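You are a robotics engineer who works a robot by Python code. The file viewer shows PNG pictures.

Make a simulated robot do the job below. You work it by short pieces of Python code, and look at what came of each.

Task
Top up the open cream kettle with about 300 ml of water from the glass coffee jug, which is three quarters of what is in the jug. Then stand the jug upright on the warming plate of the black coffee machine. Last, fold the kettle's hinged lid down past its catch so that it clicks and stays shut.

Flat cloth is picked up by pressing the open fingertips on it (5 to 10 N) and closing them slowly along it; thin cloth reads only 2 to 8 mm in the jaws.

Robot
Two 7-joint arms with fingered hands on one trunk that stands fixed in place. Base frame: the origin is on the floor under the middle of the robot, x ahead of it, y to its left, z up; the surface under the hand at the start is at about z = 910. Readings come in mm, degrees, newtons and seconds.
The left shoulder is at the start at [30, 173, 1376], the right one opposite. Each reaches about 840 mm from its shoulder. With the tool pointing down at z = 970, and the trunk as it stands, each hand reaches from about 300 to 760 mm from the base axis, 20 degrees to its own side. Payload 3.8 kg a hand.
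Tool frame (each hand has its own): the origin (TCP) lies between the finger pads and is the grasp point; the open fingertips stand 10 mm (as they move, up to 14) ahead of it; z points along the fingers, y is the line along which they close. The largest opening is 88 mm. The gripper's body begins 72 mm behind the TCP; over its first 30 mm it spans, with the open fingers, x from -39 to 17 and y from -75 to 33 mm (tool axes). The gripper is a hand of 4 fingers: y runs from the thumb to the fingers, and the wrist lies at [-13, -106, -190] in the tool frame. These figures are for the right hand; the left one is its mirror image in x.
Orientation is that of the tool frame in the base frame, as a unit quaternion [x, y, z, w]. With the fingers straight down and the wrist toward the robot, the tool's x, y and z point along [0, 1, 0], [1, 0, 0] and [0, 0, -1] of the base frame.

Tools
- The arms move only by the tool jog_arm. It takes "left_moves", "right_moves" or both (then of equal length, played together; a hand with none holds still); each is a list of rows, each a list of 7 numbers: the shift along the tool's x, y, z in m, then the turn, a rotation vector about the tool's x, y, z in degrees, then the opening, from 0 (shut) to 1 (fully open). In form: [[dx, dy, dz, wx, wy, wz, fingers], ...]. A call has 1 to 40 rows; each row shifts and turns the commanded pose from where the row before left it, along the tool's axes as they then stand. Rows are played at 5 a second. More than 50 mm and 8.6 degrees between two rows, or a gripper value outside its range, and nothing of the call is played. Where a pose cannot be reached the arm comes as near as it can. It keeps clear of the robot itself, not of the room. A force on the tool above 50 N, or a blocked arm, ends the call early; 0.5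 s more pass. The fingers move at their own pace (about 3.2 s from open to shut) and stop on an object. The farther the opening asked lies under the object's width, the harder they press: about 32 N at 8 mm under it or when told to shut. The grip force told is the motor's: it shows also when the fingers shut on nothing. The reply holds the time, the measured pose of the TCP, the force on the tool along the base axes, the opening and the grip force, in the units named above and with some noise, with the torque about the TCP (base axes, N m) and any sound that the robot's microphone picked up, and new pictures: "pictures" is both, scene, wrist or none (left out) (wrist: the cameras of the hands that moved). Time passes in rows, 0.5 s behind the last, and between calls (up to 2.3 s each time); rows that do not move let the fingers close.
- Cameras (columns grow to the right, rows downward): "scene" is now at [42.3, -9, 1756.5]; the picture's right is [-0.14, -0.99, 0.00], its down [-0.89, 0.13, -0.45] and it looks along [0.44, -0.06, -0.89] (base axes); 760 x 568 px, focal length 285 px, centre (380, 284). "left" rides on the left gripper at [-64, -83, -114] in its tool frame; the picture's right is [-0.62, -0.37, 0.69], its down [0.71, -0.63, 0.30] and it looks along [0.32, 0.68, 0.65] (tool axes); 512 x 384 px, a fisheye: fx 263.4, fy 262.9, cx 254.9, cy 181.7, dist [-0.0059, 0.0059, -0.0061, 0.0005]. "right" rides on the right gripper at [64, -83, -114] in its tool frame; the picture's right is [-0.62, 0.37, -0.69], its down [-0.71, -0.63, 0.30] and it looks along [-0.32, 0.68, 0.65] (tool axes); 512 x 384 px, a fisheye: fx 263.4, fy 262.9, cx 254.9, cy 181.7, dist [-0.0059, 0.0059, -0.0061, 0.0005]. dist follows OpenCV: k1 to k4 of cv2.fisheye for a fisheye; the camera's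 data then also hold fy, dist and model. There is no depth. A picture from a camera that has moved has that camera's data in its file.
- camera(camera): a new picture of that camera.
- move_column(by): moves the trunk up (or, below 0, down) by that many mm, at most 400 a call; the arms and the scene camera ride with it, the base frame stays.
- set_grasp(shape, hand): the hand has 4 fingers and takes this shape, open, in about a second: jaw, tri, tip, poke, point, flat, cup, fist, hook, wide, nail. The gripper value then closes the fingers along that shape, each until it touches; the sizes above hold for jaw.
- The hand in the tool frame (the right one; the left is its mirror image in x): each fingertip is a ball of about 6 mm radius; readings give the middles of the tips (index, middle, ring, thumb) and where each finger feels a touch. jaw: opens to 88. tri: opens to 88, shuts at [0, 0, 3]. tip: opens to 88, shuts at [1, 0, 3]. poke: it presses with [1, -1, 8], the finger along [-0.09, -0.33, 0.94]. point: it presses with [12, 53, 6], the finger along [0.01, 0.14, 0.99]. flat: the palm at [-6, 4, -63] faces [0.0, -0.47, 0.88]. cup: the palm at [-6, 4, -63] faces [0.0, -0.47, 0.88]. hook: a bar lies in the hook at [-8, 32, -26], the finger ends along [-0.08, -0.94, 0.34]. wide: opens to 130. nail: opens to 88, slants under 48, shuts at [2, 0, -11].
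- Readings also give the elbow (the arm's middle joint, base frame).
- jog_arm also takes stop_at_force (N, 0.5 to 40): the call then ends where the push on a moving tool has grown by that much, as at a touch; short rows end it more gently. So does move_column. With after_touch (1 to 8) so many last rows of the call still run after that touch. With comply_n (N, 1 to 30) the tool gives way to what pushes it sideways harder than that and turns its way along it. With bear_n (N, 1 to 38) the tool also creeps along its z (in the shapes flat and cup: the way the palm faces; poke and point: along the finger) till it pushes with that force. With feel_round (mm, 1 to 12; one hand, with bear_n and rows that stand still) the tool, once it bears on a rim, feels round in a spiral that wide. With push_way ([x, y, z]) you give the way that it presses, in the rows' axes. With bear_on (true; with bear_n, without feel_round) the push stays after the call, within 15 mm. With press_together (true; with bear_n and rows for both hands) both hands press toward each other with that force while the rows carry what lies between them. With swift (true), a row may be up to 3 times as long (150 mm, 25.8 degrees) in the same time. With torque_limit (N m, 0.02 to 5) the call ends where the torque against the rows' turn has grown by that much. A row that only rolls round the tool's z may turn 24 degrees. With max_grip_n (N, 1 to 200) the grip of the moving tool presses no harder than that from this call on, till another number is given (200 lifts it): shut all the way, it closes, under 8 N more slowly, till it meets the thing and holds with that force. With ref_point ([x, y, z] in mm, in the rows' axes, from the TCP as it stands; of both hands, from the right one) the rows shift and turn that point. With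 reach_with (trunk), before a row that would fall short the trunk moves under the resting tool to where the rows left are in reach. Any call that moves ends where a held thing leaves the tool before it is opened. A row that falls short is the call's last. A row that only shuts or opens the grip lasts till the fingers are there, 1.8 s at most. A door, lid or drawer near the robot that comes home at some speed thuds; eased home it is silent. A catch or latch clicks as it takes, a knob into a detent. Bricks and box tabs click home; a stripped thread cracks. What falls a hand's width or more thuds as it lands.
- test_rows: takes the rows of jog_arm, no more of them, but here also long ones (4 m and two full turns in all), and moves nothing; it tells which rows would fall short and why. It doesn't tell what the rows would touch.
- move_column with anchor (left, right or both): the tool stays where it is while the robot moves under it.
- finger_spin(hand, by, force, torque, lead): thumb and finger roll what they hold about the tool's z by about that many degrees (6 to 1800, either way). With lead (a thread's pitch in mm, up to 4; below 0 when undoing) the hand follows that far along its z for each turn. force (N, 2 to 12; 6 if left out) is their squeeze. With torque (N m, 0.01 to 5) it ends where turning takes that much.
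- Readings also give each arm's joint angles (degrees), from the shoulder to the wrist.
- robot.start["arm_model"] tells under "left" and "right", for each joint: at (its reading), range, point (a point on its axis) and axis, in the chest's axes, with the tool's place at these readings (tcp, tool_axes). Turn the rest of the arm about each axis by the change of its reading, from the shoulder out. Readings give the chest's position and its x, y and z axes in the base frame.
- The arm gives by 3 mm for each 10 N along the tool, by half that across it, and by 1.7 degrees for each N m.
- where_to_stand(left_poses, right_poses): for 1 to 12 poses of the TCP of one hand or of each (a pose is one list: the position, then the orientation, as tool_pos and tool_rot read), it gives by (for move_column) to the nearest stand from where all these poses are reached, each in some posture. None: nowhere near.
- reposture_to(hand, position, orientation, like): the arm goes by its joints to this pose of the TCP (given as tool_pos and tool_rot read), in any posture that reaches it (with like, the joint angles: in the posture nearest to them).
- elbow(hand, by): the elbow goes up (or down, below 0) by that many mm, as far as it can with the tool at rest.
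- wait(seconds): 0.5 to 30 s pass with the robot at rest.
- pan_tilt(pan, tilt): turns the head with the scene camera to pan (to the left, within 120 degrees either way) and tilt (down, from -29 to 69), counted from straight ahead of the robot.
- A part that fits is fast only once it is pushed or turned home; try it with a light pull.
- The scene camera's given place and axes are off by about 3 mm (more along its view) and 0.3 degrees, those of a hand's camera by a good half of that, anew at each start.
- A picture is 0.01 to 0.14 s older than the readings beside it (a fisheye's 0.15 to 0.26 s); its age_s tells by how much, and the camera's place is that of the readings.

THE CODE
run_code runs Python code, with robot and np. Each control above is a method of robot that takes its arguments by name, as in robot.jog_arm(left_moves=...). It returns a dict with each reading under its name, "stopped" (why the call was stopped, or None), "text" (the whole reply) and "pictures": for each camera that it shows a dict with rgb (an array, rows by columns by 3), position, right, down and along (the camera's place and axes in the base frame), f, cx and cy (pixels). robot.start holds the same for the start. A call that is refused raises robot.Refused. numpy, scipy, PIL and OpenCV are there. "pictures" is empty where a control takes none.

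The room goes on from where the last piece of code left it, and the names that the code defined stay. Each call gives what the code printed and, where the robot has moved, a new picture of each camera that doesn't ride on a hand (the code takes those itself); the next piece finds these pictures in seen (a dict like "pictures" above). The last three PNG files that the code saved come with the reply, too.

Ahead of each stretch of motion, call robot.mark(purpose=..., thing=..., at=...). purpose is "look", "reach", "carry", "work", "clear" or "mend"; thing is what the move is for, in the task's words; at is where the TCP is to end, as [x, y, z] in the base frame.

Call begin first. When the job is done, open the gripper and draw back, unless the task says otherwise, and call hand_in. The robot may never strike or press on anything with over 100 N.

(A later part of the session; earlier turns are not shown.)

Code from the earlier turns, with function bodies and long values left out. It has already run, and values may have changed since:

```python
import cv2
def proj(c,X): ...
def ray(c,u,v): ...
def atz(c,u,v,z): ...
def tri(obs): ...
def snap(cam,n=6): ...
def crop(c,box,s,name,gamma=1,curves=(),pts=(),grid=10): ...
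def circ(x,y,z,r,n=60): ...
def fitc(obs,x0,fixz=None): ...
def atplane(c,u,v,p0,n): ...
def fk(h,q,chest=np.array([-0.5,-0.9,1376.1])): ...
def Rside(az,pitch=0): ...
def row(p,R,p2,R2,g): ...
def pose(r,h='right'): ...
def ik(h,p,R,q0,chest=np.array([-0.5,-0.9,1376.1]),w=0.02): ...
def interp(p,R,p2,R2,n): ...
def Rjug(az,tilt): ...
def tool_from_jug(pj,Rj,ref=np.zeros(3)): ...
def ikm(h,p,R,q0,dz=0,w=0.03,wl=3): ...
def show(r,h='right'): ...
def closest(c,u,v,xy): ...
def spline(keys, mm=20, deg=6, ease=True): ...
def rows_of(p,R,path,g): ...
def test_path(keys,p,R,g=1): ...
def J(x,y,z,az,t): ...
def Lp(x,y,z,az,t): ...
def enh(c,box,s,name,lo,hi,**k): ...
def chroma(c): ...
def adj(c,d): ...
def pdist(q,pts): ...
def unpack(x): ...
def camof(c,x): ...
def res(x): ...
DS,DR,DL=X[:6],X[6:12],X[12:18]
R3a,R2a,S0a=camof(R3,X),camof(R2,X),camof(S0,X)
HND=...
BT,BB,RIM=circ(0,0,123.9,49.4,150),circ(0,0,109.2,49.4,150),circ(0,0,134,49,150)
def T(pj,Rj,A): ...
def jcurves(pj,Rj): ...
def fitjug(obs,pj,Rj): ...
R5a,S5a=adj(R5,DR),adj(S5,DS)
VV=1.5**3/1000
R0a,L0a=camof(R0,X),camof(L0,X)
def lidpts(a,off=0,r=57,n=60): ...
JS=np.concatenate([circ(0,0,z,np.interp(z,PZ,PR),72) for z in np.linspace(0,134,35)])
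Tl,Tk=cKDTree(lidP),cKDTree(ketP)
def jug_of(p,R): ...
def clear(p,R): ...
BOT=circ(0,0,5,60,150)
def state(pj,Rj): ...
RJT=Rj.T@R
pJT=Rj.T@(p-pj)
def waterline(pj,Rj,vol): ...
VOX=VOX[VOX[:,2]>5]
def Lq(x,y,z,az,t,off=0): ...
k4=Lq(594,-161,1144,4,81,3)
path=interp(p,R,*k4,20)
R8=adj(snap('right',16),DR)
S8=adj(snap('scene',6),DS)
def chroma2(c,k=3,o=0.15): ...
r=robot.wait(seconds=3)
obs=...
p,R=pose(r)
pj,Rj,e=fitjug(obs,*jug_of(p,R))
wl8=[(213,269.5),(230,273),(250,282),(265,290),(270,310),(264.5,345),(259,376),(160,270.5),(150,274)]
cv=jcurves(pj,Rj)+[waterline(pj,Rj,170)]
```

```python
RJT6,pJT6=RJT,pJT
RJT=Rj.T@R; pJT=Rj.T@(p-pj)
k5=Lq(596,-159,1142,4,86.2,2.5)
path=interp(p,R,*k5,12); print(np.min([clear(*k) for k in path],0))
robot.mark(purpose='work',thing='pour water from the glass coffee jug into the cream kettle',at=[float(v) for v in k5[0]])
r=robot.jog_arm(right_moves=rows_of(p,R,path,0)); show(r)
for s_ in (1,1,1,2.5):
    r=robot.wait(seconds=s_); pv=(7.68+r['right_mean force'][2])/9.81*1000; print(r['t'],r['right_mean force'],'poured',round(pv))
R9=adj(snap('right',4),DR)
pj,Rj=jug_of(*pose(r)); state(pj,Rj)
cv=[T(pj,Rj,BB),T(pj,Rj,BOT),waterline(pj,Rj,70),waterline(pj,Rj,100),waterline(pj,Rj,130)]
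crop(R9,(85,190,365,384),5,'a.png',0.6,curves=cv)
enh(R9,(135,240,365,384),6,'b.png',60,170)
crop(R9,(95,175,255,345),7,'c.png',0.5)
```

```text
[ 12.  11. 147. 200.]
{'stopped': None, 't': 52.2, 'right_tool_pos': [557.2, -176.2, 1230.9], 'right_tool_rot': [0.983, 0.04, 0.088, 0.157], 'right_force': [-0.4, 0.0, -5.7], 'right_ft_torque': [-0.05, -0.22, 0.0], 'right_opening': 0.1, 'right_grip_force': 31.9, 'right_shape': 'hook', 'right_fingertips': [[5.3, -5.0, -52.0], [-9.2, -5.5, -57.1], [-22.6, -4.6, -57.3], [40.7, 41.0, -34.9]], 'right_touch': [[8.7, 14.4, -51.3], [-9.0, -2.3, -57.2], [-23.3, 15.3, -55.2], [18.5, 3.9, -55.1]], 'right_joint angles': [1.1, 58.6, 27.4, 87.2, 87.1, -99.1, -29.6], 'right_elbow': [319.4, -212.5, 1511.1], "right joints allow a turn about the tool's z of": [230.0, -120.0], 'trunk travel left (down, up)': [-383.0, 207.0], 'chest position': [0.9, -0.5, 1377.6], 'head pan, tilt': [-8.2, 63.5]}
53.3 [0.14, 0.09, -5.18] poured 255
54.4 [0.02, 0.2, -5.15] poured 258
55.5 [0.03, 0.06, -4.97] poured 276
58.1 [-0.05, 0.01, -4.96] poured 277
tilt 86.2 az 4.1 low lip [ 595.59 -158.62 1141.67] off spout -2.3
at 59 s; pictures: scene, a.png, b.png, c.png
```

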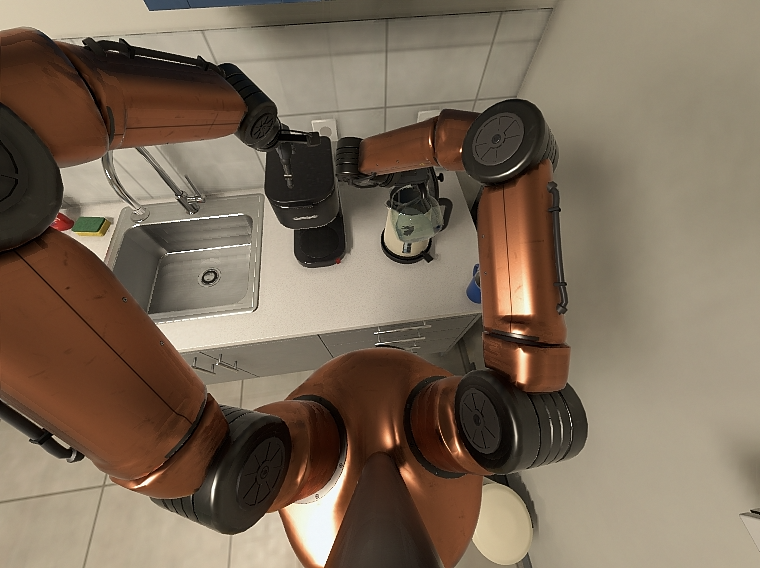

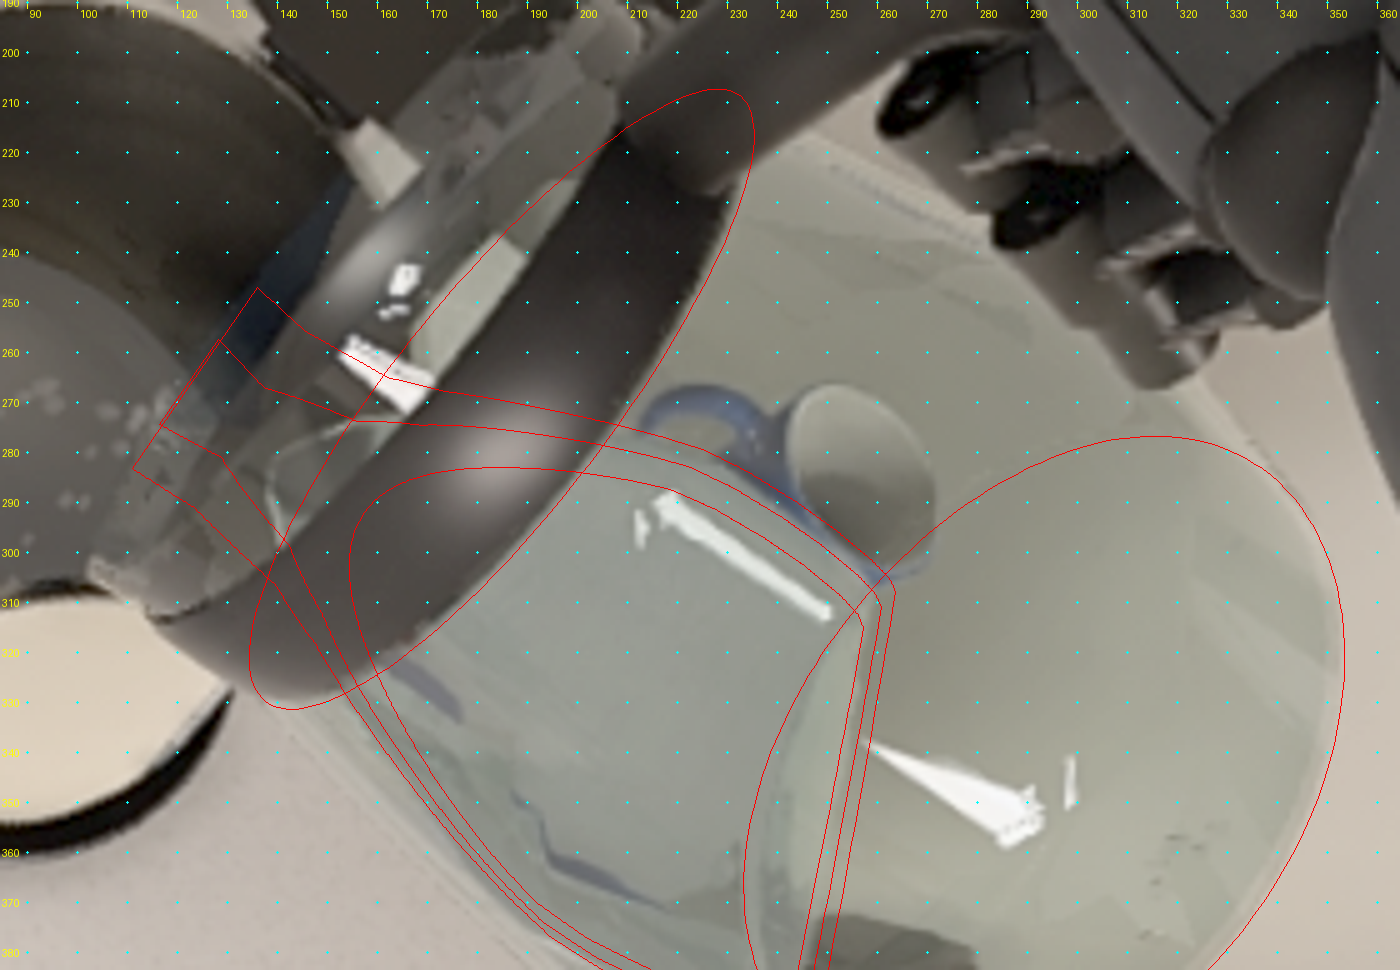

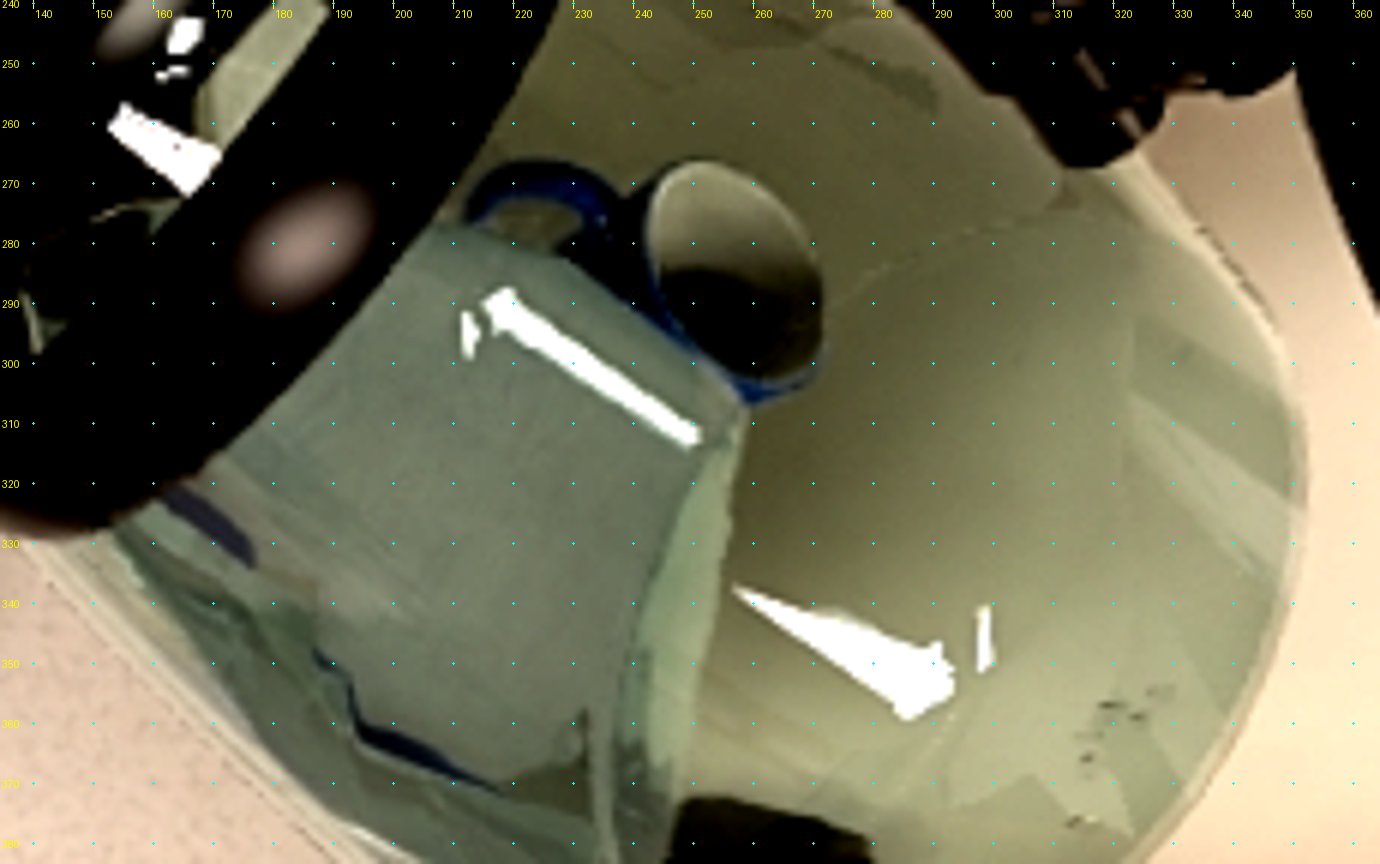

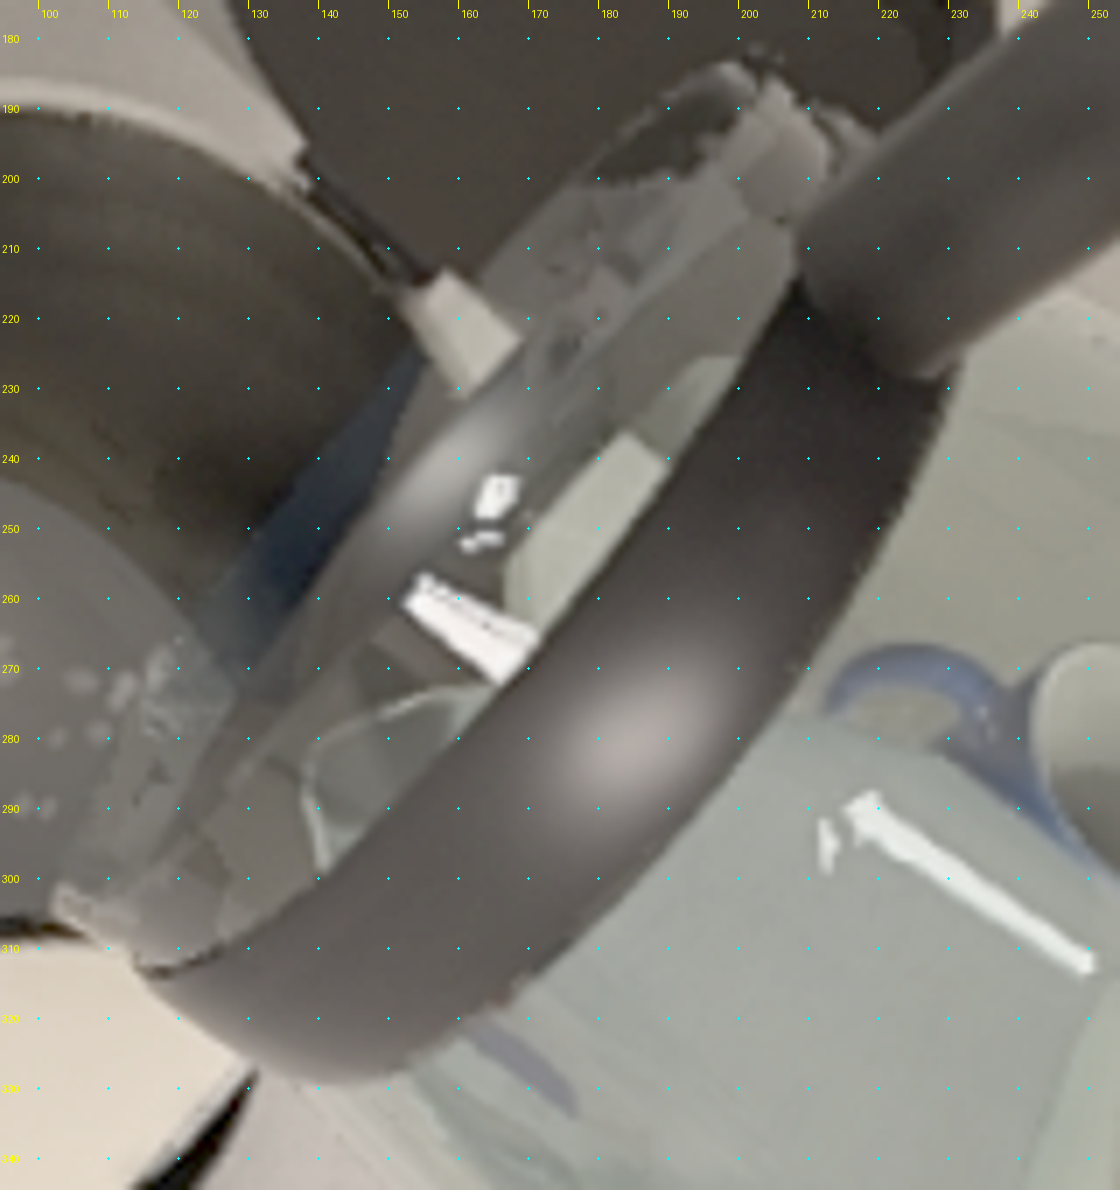

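```python
p,R=pose(r); k6=Lq(595.6,-158.6,1141.7,4.1,87.3,2.3)
r=robot.jog_arm(right_moves=rows_of(p,R,interp(p,R,*k6,3),0)+[[0,0,0,0,0,0,0]]*16); print(r['t'],r['right_mean force']); state(*jug_of(*pose(r)))
p,R=pose(r)
path=spline([(p,R),Lq(594,-158,1151,4,75,3),Lq(590,-154,1170,4,62,5),Lq(584,-146,1191,4,49,7)],8,3)
print(len(path),np.min([clear(*k) for k in path],0))
robot.mark(purpose='work',thing='end the pour: tip the glass coffee jug back',at=[float(v) for v in path[-1][0]])
r=robot.jog_arm(right_moves=rows_of(p,R,path,0)); show(r)
r=robot.wait(seconds=3); print(r['t'],r['right_mean force'],'poured',round((7.68+r['right_mean force'][2])/9.81*1000))
R10=adj(snap('right',10),DR); S10=adj(snap('scene',4),DS)
pj,Rj=jug_of(*pose(r)); state(pj,Rj)
cv=[T(pj,Rj,BB),T(pj,Rj,BOT),waterline(pj,Rj,70),waterline(pj,Rj,100),waterline(pj,Rj,130)]
crop(R10,(85,190,365,384),5,'a.png',0.6,curves=cv)
crop(chroma2(R10),(135,240,365,384),6,'b.png')
crop(R10,(95,175,255,345),7,'c.png',0.5)
```

```text
64.3 [0.06, -0.04, -4.71]
tilt 87.2 az 3.9 low lip [ 594.94 -158.47 1140.79] off spout -2.3
15 [ 13.  13. 138. 188.]
{'stopped': None, 't': 67.8, 'right_tool_pos': [503.1, -170.9, 1237.1], 'right_tool_rot': [0.912, -0.001, 0.397, 0.101], 'right_force': [-0.3, -1.0, -4.0], 'right_ft_torque': [-0.09, -0.09, 0.03], 'right_opening': 0.1, 'right_grip_force': 32.1, 'right_shape': 'hook', 'right_fingertips': [[5.3, -5.0, -52.0], [-9.2, -5.5, -57.1], [-22.6, -4.6, -57.3], [40.7, 41.0, -34.9]], 'right_touch': [[8.9, 15.1, -51.4], [-8.8, -1.5, -56.8], [-24.6, 14.7, -55.0], [19.2, 3.6, -53.5]], 'right_joint angles': [4.1, 50.8, 27.4, 121.6, 69.7, -98.0, 24.3], 'right_elbow': [303.4, -239.3, 1545.3], "right joints allow a turn about the tool's z of": [170.0, -340.0], 'trunk travel left (down, up)':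 [-383.0, 207.0], 'chest position': [0.9, -0.5, 1377.9], 'head pan, tilt': [-8.2, 63.5]}
70.8 [-0.04, 0.01, -4.98] poured 275
tilt 49.1 az 4.0 low lip [ 586.32 -147.12 1190.74] off spout -7.0
at 71 s; pictures: scene, a.png, b.png, c.png
```

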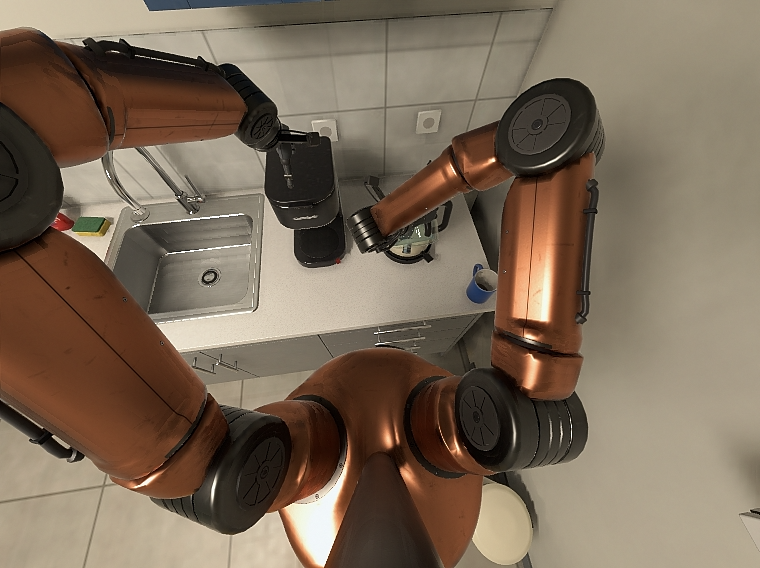

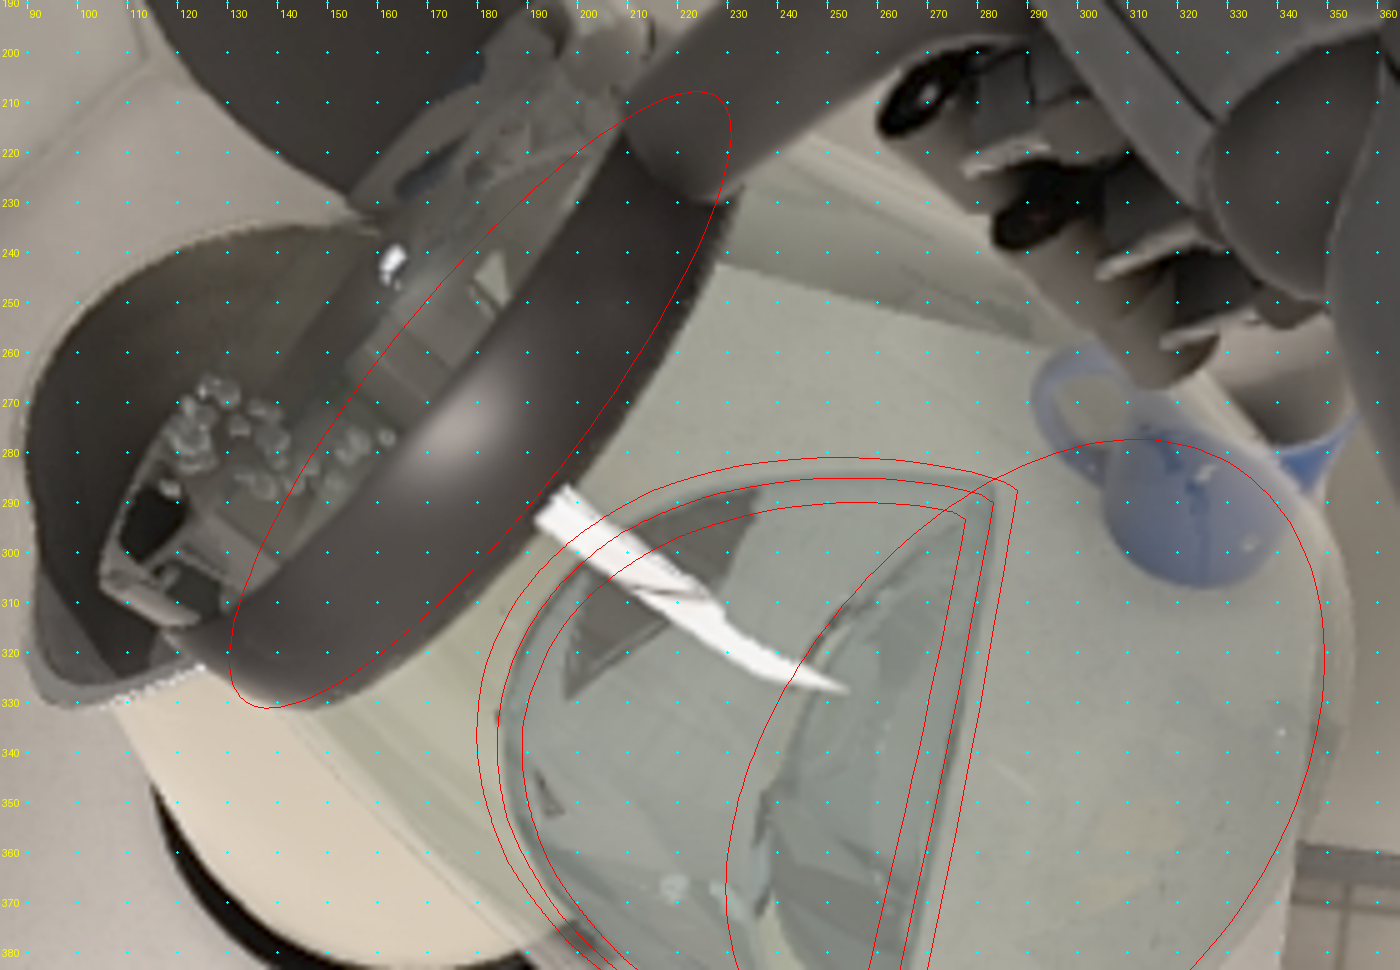

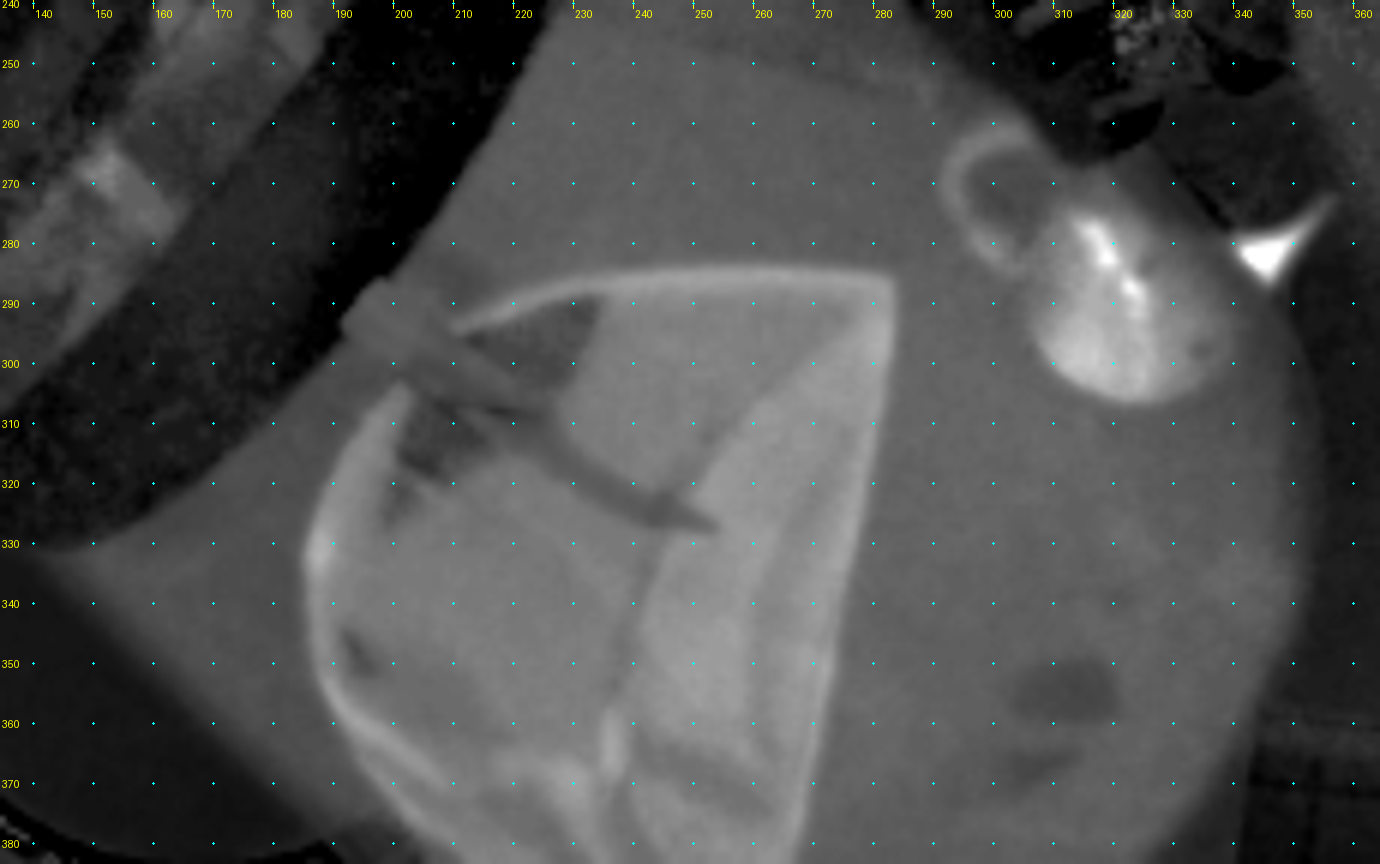

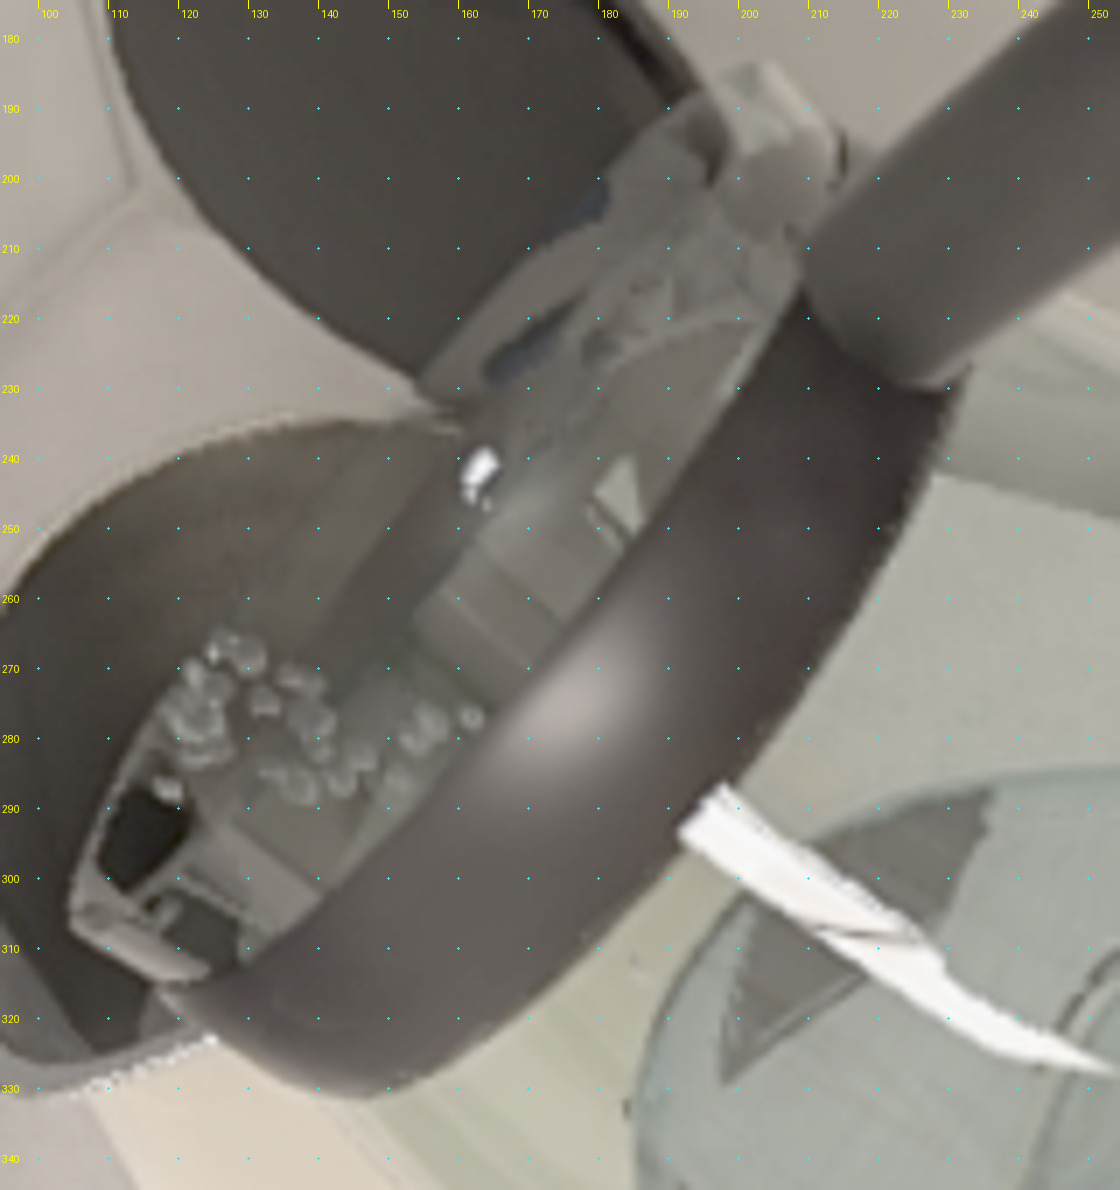

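```python
obs=[(R10,BT,[(120,315.5),(130,312),(140,303.5),(160,281.5),(180,257.5),(200,230),(209,217)],1),
(R10,BB,[(145,331.5),(160,326),(175,314.5),(190,298),(210,271),(220,255),(231,231)],1),
(R10,RIM,[(104.5,305),(111,286),(163,218),(190,191)],0.3),
(R10,HND,[(218.5,217.5),(240,197.5)],0.5),
(R10,BOT,[(355.5,315),(352,338),(343,359),(329,380)],0.5)]
p,R=pose(r); pj,Rj,e=fitjug(obs,*jug_of(p,R)); print(e); state(pj,Rj)
wl10=[(220,288.5),(250,283.5),(275,284.5),(282,305),(275.5,340),(268.5,378),(193,310),(185,335),(189,358),(202,378)]
for v in (70,80,90,100,110,120): d=pdist(proj(R10,waterline(pj,Rj,v)),wl10); print(v,d,d.mean().round(2))
RJT=Rj.T@R; pJT=Rj.T@(p-pj)
def dmach(W):
    dxy=np.hypot(np.maximum(610-W[:,0],0),np.maximum(np.abs(W[:,1]-119)-33,0))-52
    head=np.hypot(np.maximum(dxy,0),np.maximum(np.abs(W[:,2]-1168)-56,0)); base=np.hypot(np.maximum(dxy,0),np.maximum(W[:,2]-948,0))
    return head.min(),base.min()
def clear(p,R):
    pj,Rj=jug_of(p,R); W=T(pj,Rj,JS)
    return np.array([Tl.query(W)[0].min(),Tk.query(W)[0].min(),*dmach(W)]).round()
A=[(p,R),J(492,-135,1172,20,39),J(520,-100,1182,38,26),J(526,-66,1165,58,14),J(492,-32,1085,76,4),J(488,8,990,80,0),J(505,28,966,80,0)]
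path=spline(A,22,5); print(len(path))
q=np.array(r['right_joint angles']); fin=[J(635,119,958,78,0),J(635,119,945,78,0)]
for a,B in path+fin:
    q,e,pts=ikm('right',a,B,q,0,w=0.1)
    print(a.round(),q.round(),round(e,1),'elb',pts[3].round(),'wr',pts[5].round(),clear(a,B))
print(test_path(path+fin,p,R,0))
```

```text
[-0.87 -0.21 -0.51 -1.34 -0.9  -0.24  0.85  0.27  1.1   1.43  0.74  0.1   0.07 -0.48  0.08 -0.07 -0.39 -0.45  0.45 -0.41  0.31 -0.32 -0.73 -0.36]
tilt 50.1 az 4.3 low lip [ 583.02 -147.16 1189.85] off spout -6.0
70 [8.98 6.33 5.63 2.39 2.51 3.39 9.65 8.91 8.4  7.62] 6.38
80 [6.96 4.48 3.87 0.68 0.63 1.35 7.65 7.15 6.78 6.39] 4.59
90 [ 5.02  2.72  2.33 -0.98 -1.19 -0.63  5.7   5.46  5.26  5.25] 2.89
100 [ 3.21  1.09  0.9  -2.56 -2.92 -2.52  3.87  3.87  3.88  4.23] 1.31
110 [ 1.51 -0.35 -0.43 -4.07 -4.58 -4.32  2.17  2.39  2.67  3.3 ] -0.17
120 [-0.16 -1.76 -1.73 -5.56 -6.22 -6.1   0.53  1.    1.71  2.48] -1.58
25
[ 507. -166. 1243.] [  2.  50.  26. 121.  69. -97.  25.] 0.0 elb [ 298. -232. 1549.] wr [ 364.  -31. 1337.] [ 29.  24. 138. 247.]
[ 514. -157. 1255.] [  0.  49.  24. 122.  67. -96.  26.] 0.0 elb [ 295. -225. 1556.] wr [ 360.  -28. 1340.] [ 38.  25. 126. 246.]
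[ 521. -147. 1267.] [ -2.  49.  22. 123.  63. -96.  27.] 0.0 elb [ 292. -218. 1562.] wr [ 356.  -26. 1341.] [ 40.  26. 115. 246.]
[ 526. -137. 1276.] [ -4.  48.  21. 124.  59. -96.  29.] 0.0 elb [ 290. -213. 1566.] wr [ 350.  -26. 1339.] [ 43.  27. 106. 244.]
[ 529. -129. 1281.] [ -4.  48.  19. 126.  55. -95.  32.] 0.0 elb [ 288. -210. 1568.] wr [ 342.  -30. 1335.] [ 47.  30.  98. 242.]
[ 531. -122. 1286.] [ -5.  47.  17. 127.  50. -94.  35.] 0.0 elb [ 286. -211. 1571.] wr [ 336.  -37. 1332.] [ 53.  35.  92. 240.]
[ 533. -115. 1289.] [ -5.  46.  16. 129.  45. -93.  38.] 0.0 elb [ 284. -214. 1573.] wr [ 330.  -45. 1329.] [ 59.  39.  86. 238.]
[ 534. -109. 1291.] [ -4.  46.  15. 131.  39. -92.  41.] 0.0 elb [ 283. -218. 1574.] wr [ 325.  -55. 1325.] [ 65.  44.  78. 237.]
[ 534. -104. 1291.] [ -3.  46.  14. 132.  33. -91.  44.] 0.0 elb [ 283. -223. 1573.] wr [ 321.  -66. 1320.] [ 72.  48.  71. 234.]
[ 533.  -99. 1290.] [ -2.  46.  12. 133.  26. -91.  47.] 0.0 elb [ 284. -228. 1569.] wr [ 318.  -78. 1312.] [ 78.  51.  65. 231.]
[ 533.  -95. 1287.] [ -1.  47.  11. 134.  19. -91.  50.] 0.0 elb [ 287. -233. 1564.] wr [ 315.  -89. 1303.] [ 85.  52.  59. 228.]
[ 531.  -91. 1282.] [  1.  47.   9. 135.  12. -91.  53.] 0.0 elb [ 290. -239. 1557.] wr [ 314. -102. 1292.] [ 91.  52.  54. 223.]
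[ 530.  -87. 1277.] [  3.  49.   7. 134.   5. -91.  56.] 0.0 elb [ 294. -245. 1549.] wr [ 314. -115. 1280.] [ 98.  52.  50. 218.]
[ 527.  -83. 1269.] [  4.  50.   6. 134.  -3. -91.  59.] 0.0 elb [ 299. -252. 1538.] wr [ 313. -128. 1266.] [107.  52.  46. 211.]
[ 518.  -80. 1252.] [  7.  54.   4. 133. -12. -93.  62.] 0.0 elb [ 308. -258. 1519.] wr [ 310. -141. 1243.] [117.  50.  45. 198.]
[ 508.  -76. 1230.] [  9.  58.   1. 131. -21. -95.  64.] 0.0 elb [ 318. -264. 1493.] wr [ 305. -153. 1214.] [129.  55.  47. 180.]
[ 499.  -72. 1206.] [ 11.  63.  -0. 129. -28. -97.  65.] 0.0 elb [ 327. -269. 1464.] wr [ 302. -162. 1185.] [142.  64.  49. 161.]
[ 496.  -67. 1184.] [ 13.  67.  -1. 125. -33. -97.  66.] 0.0 elb [ 332. -272. 1438.] wr [ 304. -166. 1159.] [154.  70.  48. 142.]
[ 495.  -61. 1163.] [ 15.  72.  -1. 121. -37. -97.  67.] 0.0 elb [ 336. -273. 1412.] wr [ 307. -166. 1134.] [167.  74.  45. 124.]
[ 494.  -55. 1142.] [ 16.  76.  -0. 117. -39. -97.  67.] 0.0 elb [ 338. -273. 1387.] wr [ 308. -163. 1110.] [176.  79.  45. 104.]
[ 494.  -48. 1121.] [ 17.  80.   1. 113. -41. -97.  66.] 0.0 elb [ 338. -271. 1363.] wr [ 308. -157. 1087.] [186.  83.  47.  84.]
[ 493.  -40. 1101.] [ 18.  84.   2. 109. -41. -96.  66.] 0.0 elb [ 338. -268. 1340.] wr [ 308. -149. 1067.] [197.  88.  46.  66.]
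[ 495.  -30. 1085.] [ 19.  87.   3. 106. -42. -95.  65.] 0.0 elb [ 336. -263. 1322.] wr [ 310. -139. 1050.] [210.  93.  40.  49.]
[ 505.  -20. 1073.] [ 19.  90.   4. 101. -42. -93.  65.] 0.0 elb [ 336. -257. 1309.] wr [ 320. -129. 1039.] [220.  95.  27.  32.]
[ 510.  -15. 1068.] [ 19.  91.   5.  99. -42. -92.  65.] 0.0 elb [ 335. -254. 1303.] wr [ 325. -124. 1033.] [225.  97.  22.  23.]
[ 639.   76. 1060.] [  7. 103.  14.  62. -32. -69.  72.] 0.0 elb [ 334. -162. 1266.] wr [ 450.  -26. 1025.] [308. 161.  20.  10.]
[ 639.   76. 1047.] [  6. 106.  13.  59. -32. -69.  73.] 0.0 elb [ 329. -156. 1254.] wr [ 450.  -26. 1012.] [310. 160.  33.   0.]
every row is in reach
at 71 s; pictures: scene
```

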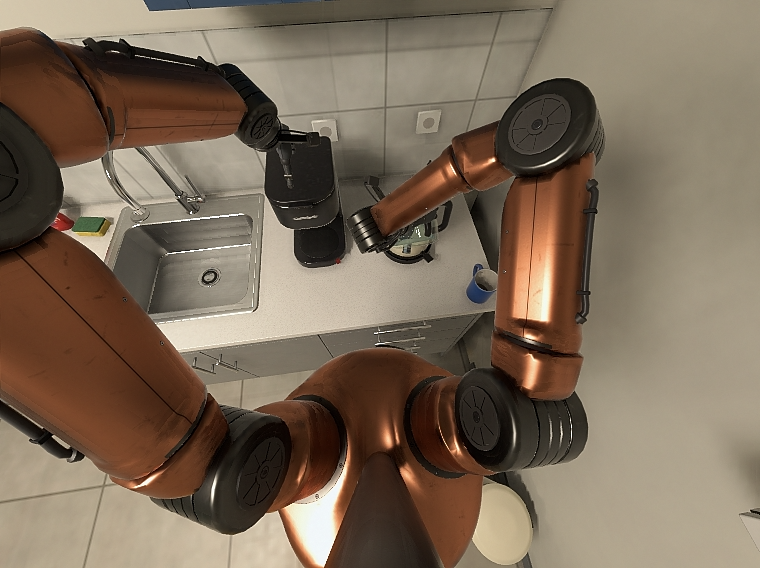

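```python
robot.mark(purpose='carry',thing='glass coffee jug',at=[float(v) for v in path[-1][0]])
r=robot.jog_arm(right_moves=rows_of(p,R,path,0)+[[0,0,0,0,0,0,0]]*3); show(r)
R11,S11,L11=adj(snap('right',10),DR),adj(snap('scene',4),DS),adj(snap('left',4),DL)
pj,Rj=jug_of(*pose(r)); state(pj,Rj); print(pj)
PL=circ(635.3,119.5,948.5,65)
cv=jcurves(pj,Rj)+[PL]
crop(R11,(85,110,365,384),4,'a.png',0.5,curves=cv)
crop(S11,(285,205,400,300),11,'b.png',0.6,curves=cv,grid=5)
crop(L11,(345,170,512,310),7,'c.png',0.6,curves=cv)
```

```text
{'stopped': None, 't': 76.4, 'right_tool_pos': [508.0, -14.2, 1066.4], 'right_tool_rot': [0.576, 0.333, 0.645, -0.377], 'right_force': [0.3, -0.2, -5.0], 'right_mean force': [0.07, 0.12, -4.9], 'right_ft_torque': [-0.16, -0.05, 0.01], 'right_opening': 0.1, 'right_grip_force': 32.0, 'right_shape': 'hook', 'right_fingertips': [[6.1, -6.4, -51.9], [-9.2, -5.5, -57.1], [-23.1, -5.1, -58.2], [40.7, 41.0, -34.9]], 'right_touch': [[7.9, 14.5, -51.1], [-8.4, -2.7, -56.5], [-24.1, 14.9, -55.4], [19.4, 2.8, -54.1]], 'right_joint angles': [18.0, 90.2, 4.0, 100.9, -41.0, -92.9, 65.3], 'right_elbow': [337.6, -250.6, 1303.3], "right joints allow a turn about the tool's z of": [90.0, -310.0], 'trunk travel left (down, up)': [-383.0, 207.0], 'chest position': [0.4, 0.5, 1373.3], 'head pan, tilt': [-8.2, 63.5]}
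tilt 0.2 az 32.7 low lip [ 544.07   54.43 1098.35] off spout -47.7
[502.22  28.27 964.48]
at 76 s; pictures: scene, a.png, b.png, c.png
```

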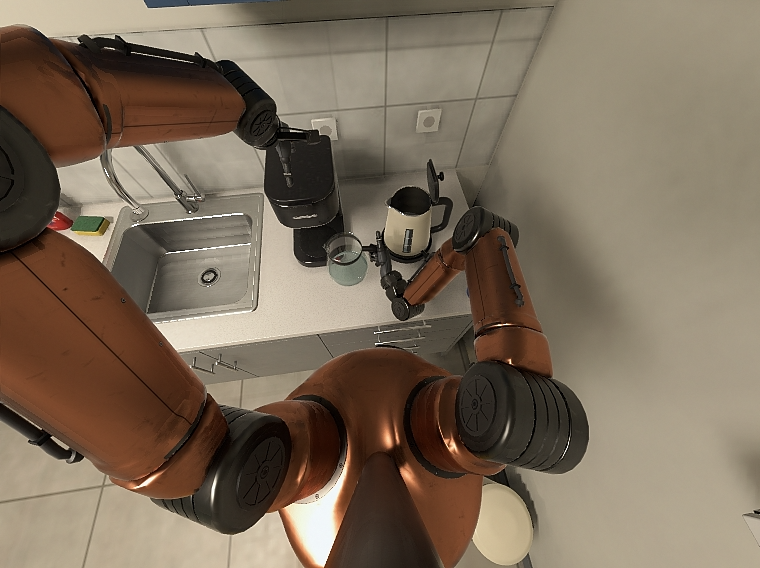

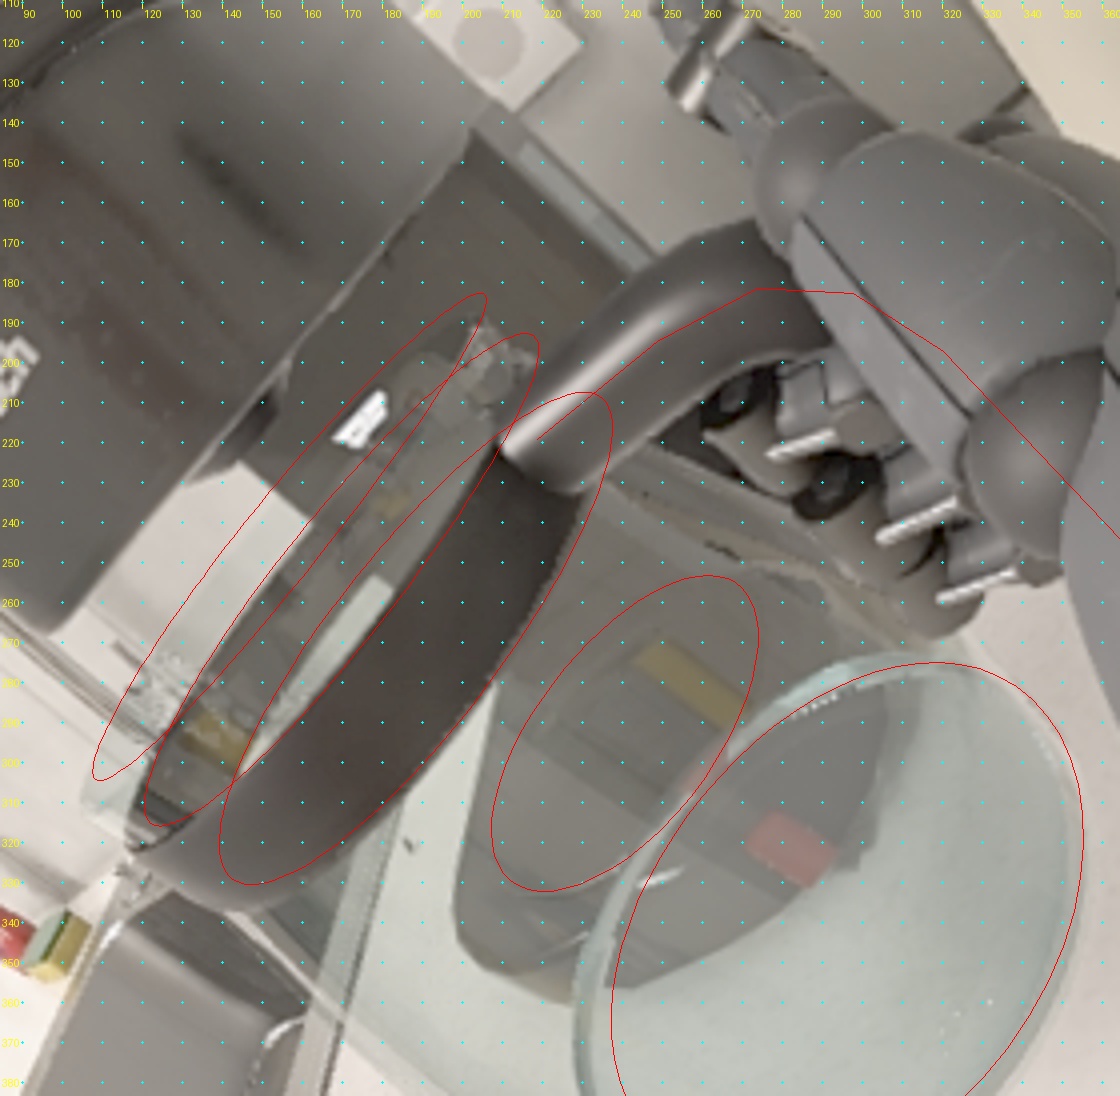

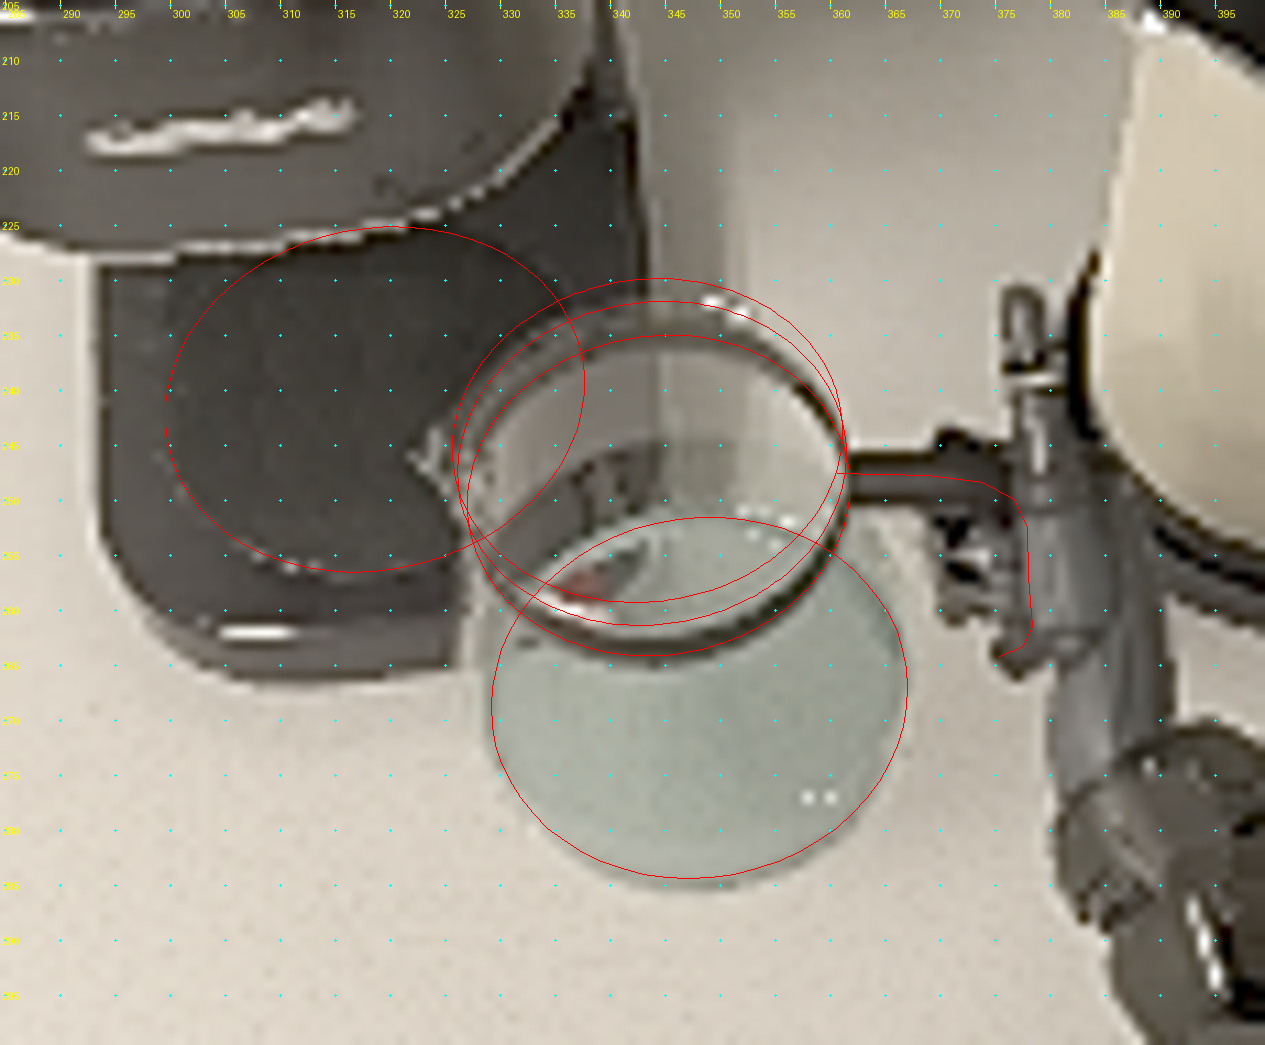

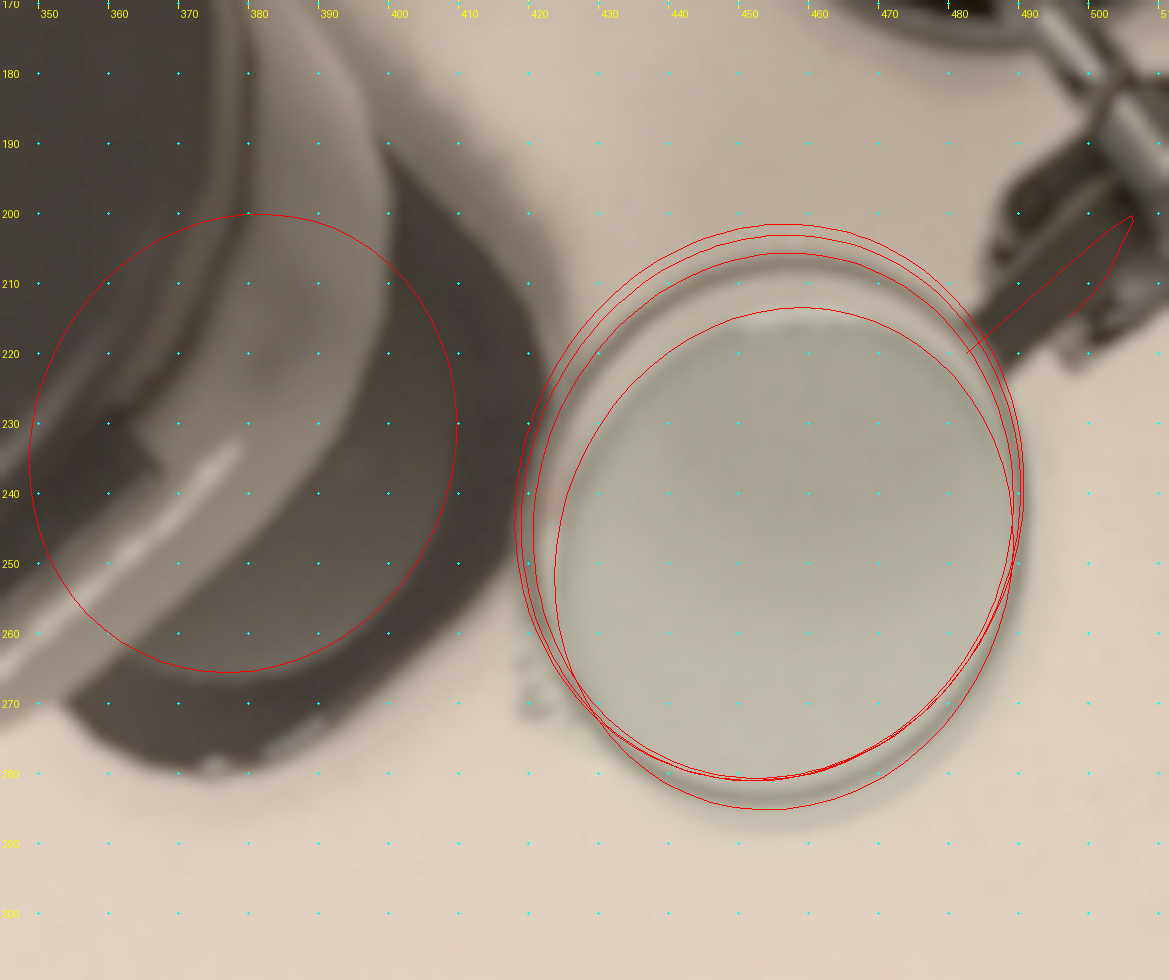

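```python
BM=circ(0,0,116.5,48.6,150)
obs=[(R11,BT,[(118,322.5),(130,316.5),(145,302.5),(160,286),(180,260.5),(195,240),(208,221),(124,299),(140,272),(160,243)],1),
(R11,BB,[(143,337),(160,331),(175,317),(190,301),(207,280),(218,260),(229,235)],1),
(R11,RIM,[(104.5,311),(125,271),(149,234)],0.3),
(R11,HND,[(218,222),(240,200.5)],0.5),
(R11,BOT,[(357,320),(353,342),(344,362),(331,380)],0.3),
(S11,BM,[(344,234.6),(343,263.7),(361.3,249),(326.8,249)],1),(S11,HND,[(364,247.8),(370,248)],1),
(L11,BM,[(457,207),(454,283.5),(490.5,240),(421,245)],0.7),(L11,HND,[(487,217.5),(497,209)],0.5)]
p,R=pose(r); pj,Rj,e=fitjug(obs,*jug_of(p,R)); print(e); state(pj,Rj); print(pj)
print('nozzle',closest(R11,150,217,[635,119.5]),closest(R2a,125,191.5,[635,119.5]),tri([(R11,150,217),(R2a,125,191.5),(R5a,188,120)]))
print('head',atplane(R11,110,253,[561,0,0],[1,0,0]),atplane(R11,190,160,[0,38,0],[0,1,0]))
print('red',tri([(R11,282,321.5),(R2a,193.5,263),(S0a,337.5,260.5),(R0a,31,92)]))
cv=jcurves(pj,Rj)+[waterline(pj,Rj,105)]
crop(R11,(85,150,365,384),4,'a.png',0.5,curves=cv)
enh(R11,(180,220,330,370),7,'b.png',35,100,curves=[PL])
```

```text
[ 0.69 -0.68 -0.89 -0.74 -0.73 -0.08  1.29 -0.81 -0.66  0.73 -0.02  1.06  0.05  0.27  1.14 -0.2  -1.03  0.06 -0.24  0.72  1.    0.19  0.26 -0.28 -0.71 -0.97
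  0.41 -0.07  0.59 -0.48 -0.28 -0.12  0.9  -0.2   0.29  0.3  -0.39 -0.1 ]
tilt 1.3 az 52.3 low lip [ 527.64   70.18 1097.62] off spout -30.1
[496.6   28.43 964.76]
nozzle [ 637.49  116.15 1102.08] [ 628.63  125.22 1101.57] (array([ 583.18,   76.69, 1103.91]), [1.6, 1.6, 2.2])
head [ 561.    129.23 1113.05] [ 669.45   38.   1112.04]
red (array([560.18,  63.97, 930.99]), [0.6, 1.6, 1.2, 1.0])
at 76 s; pictures: a.png, b.png
```

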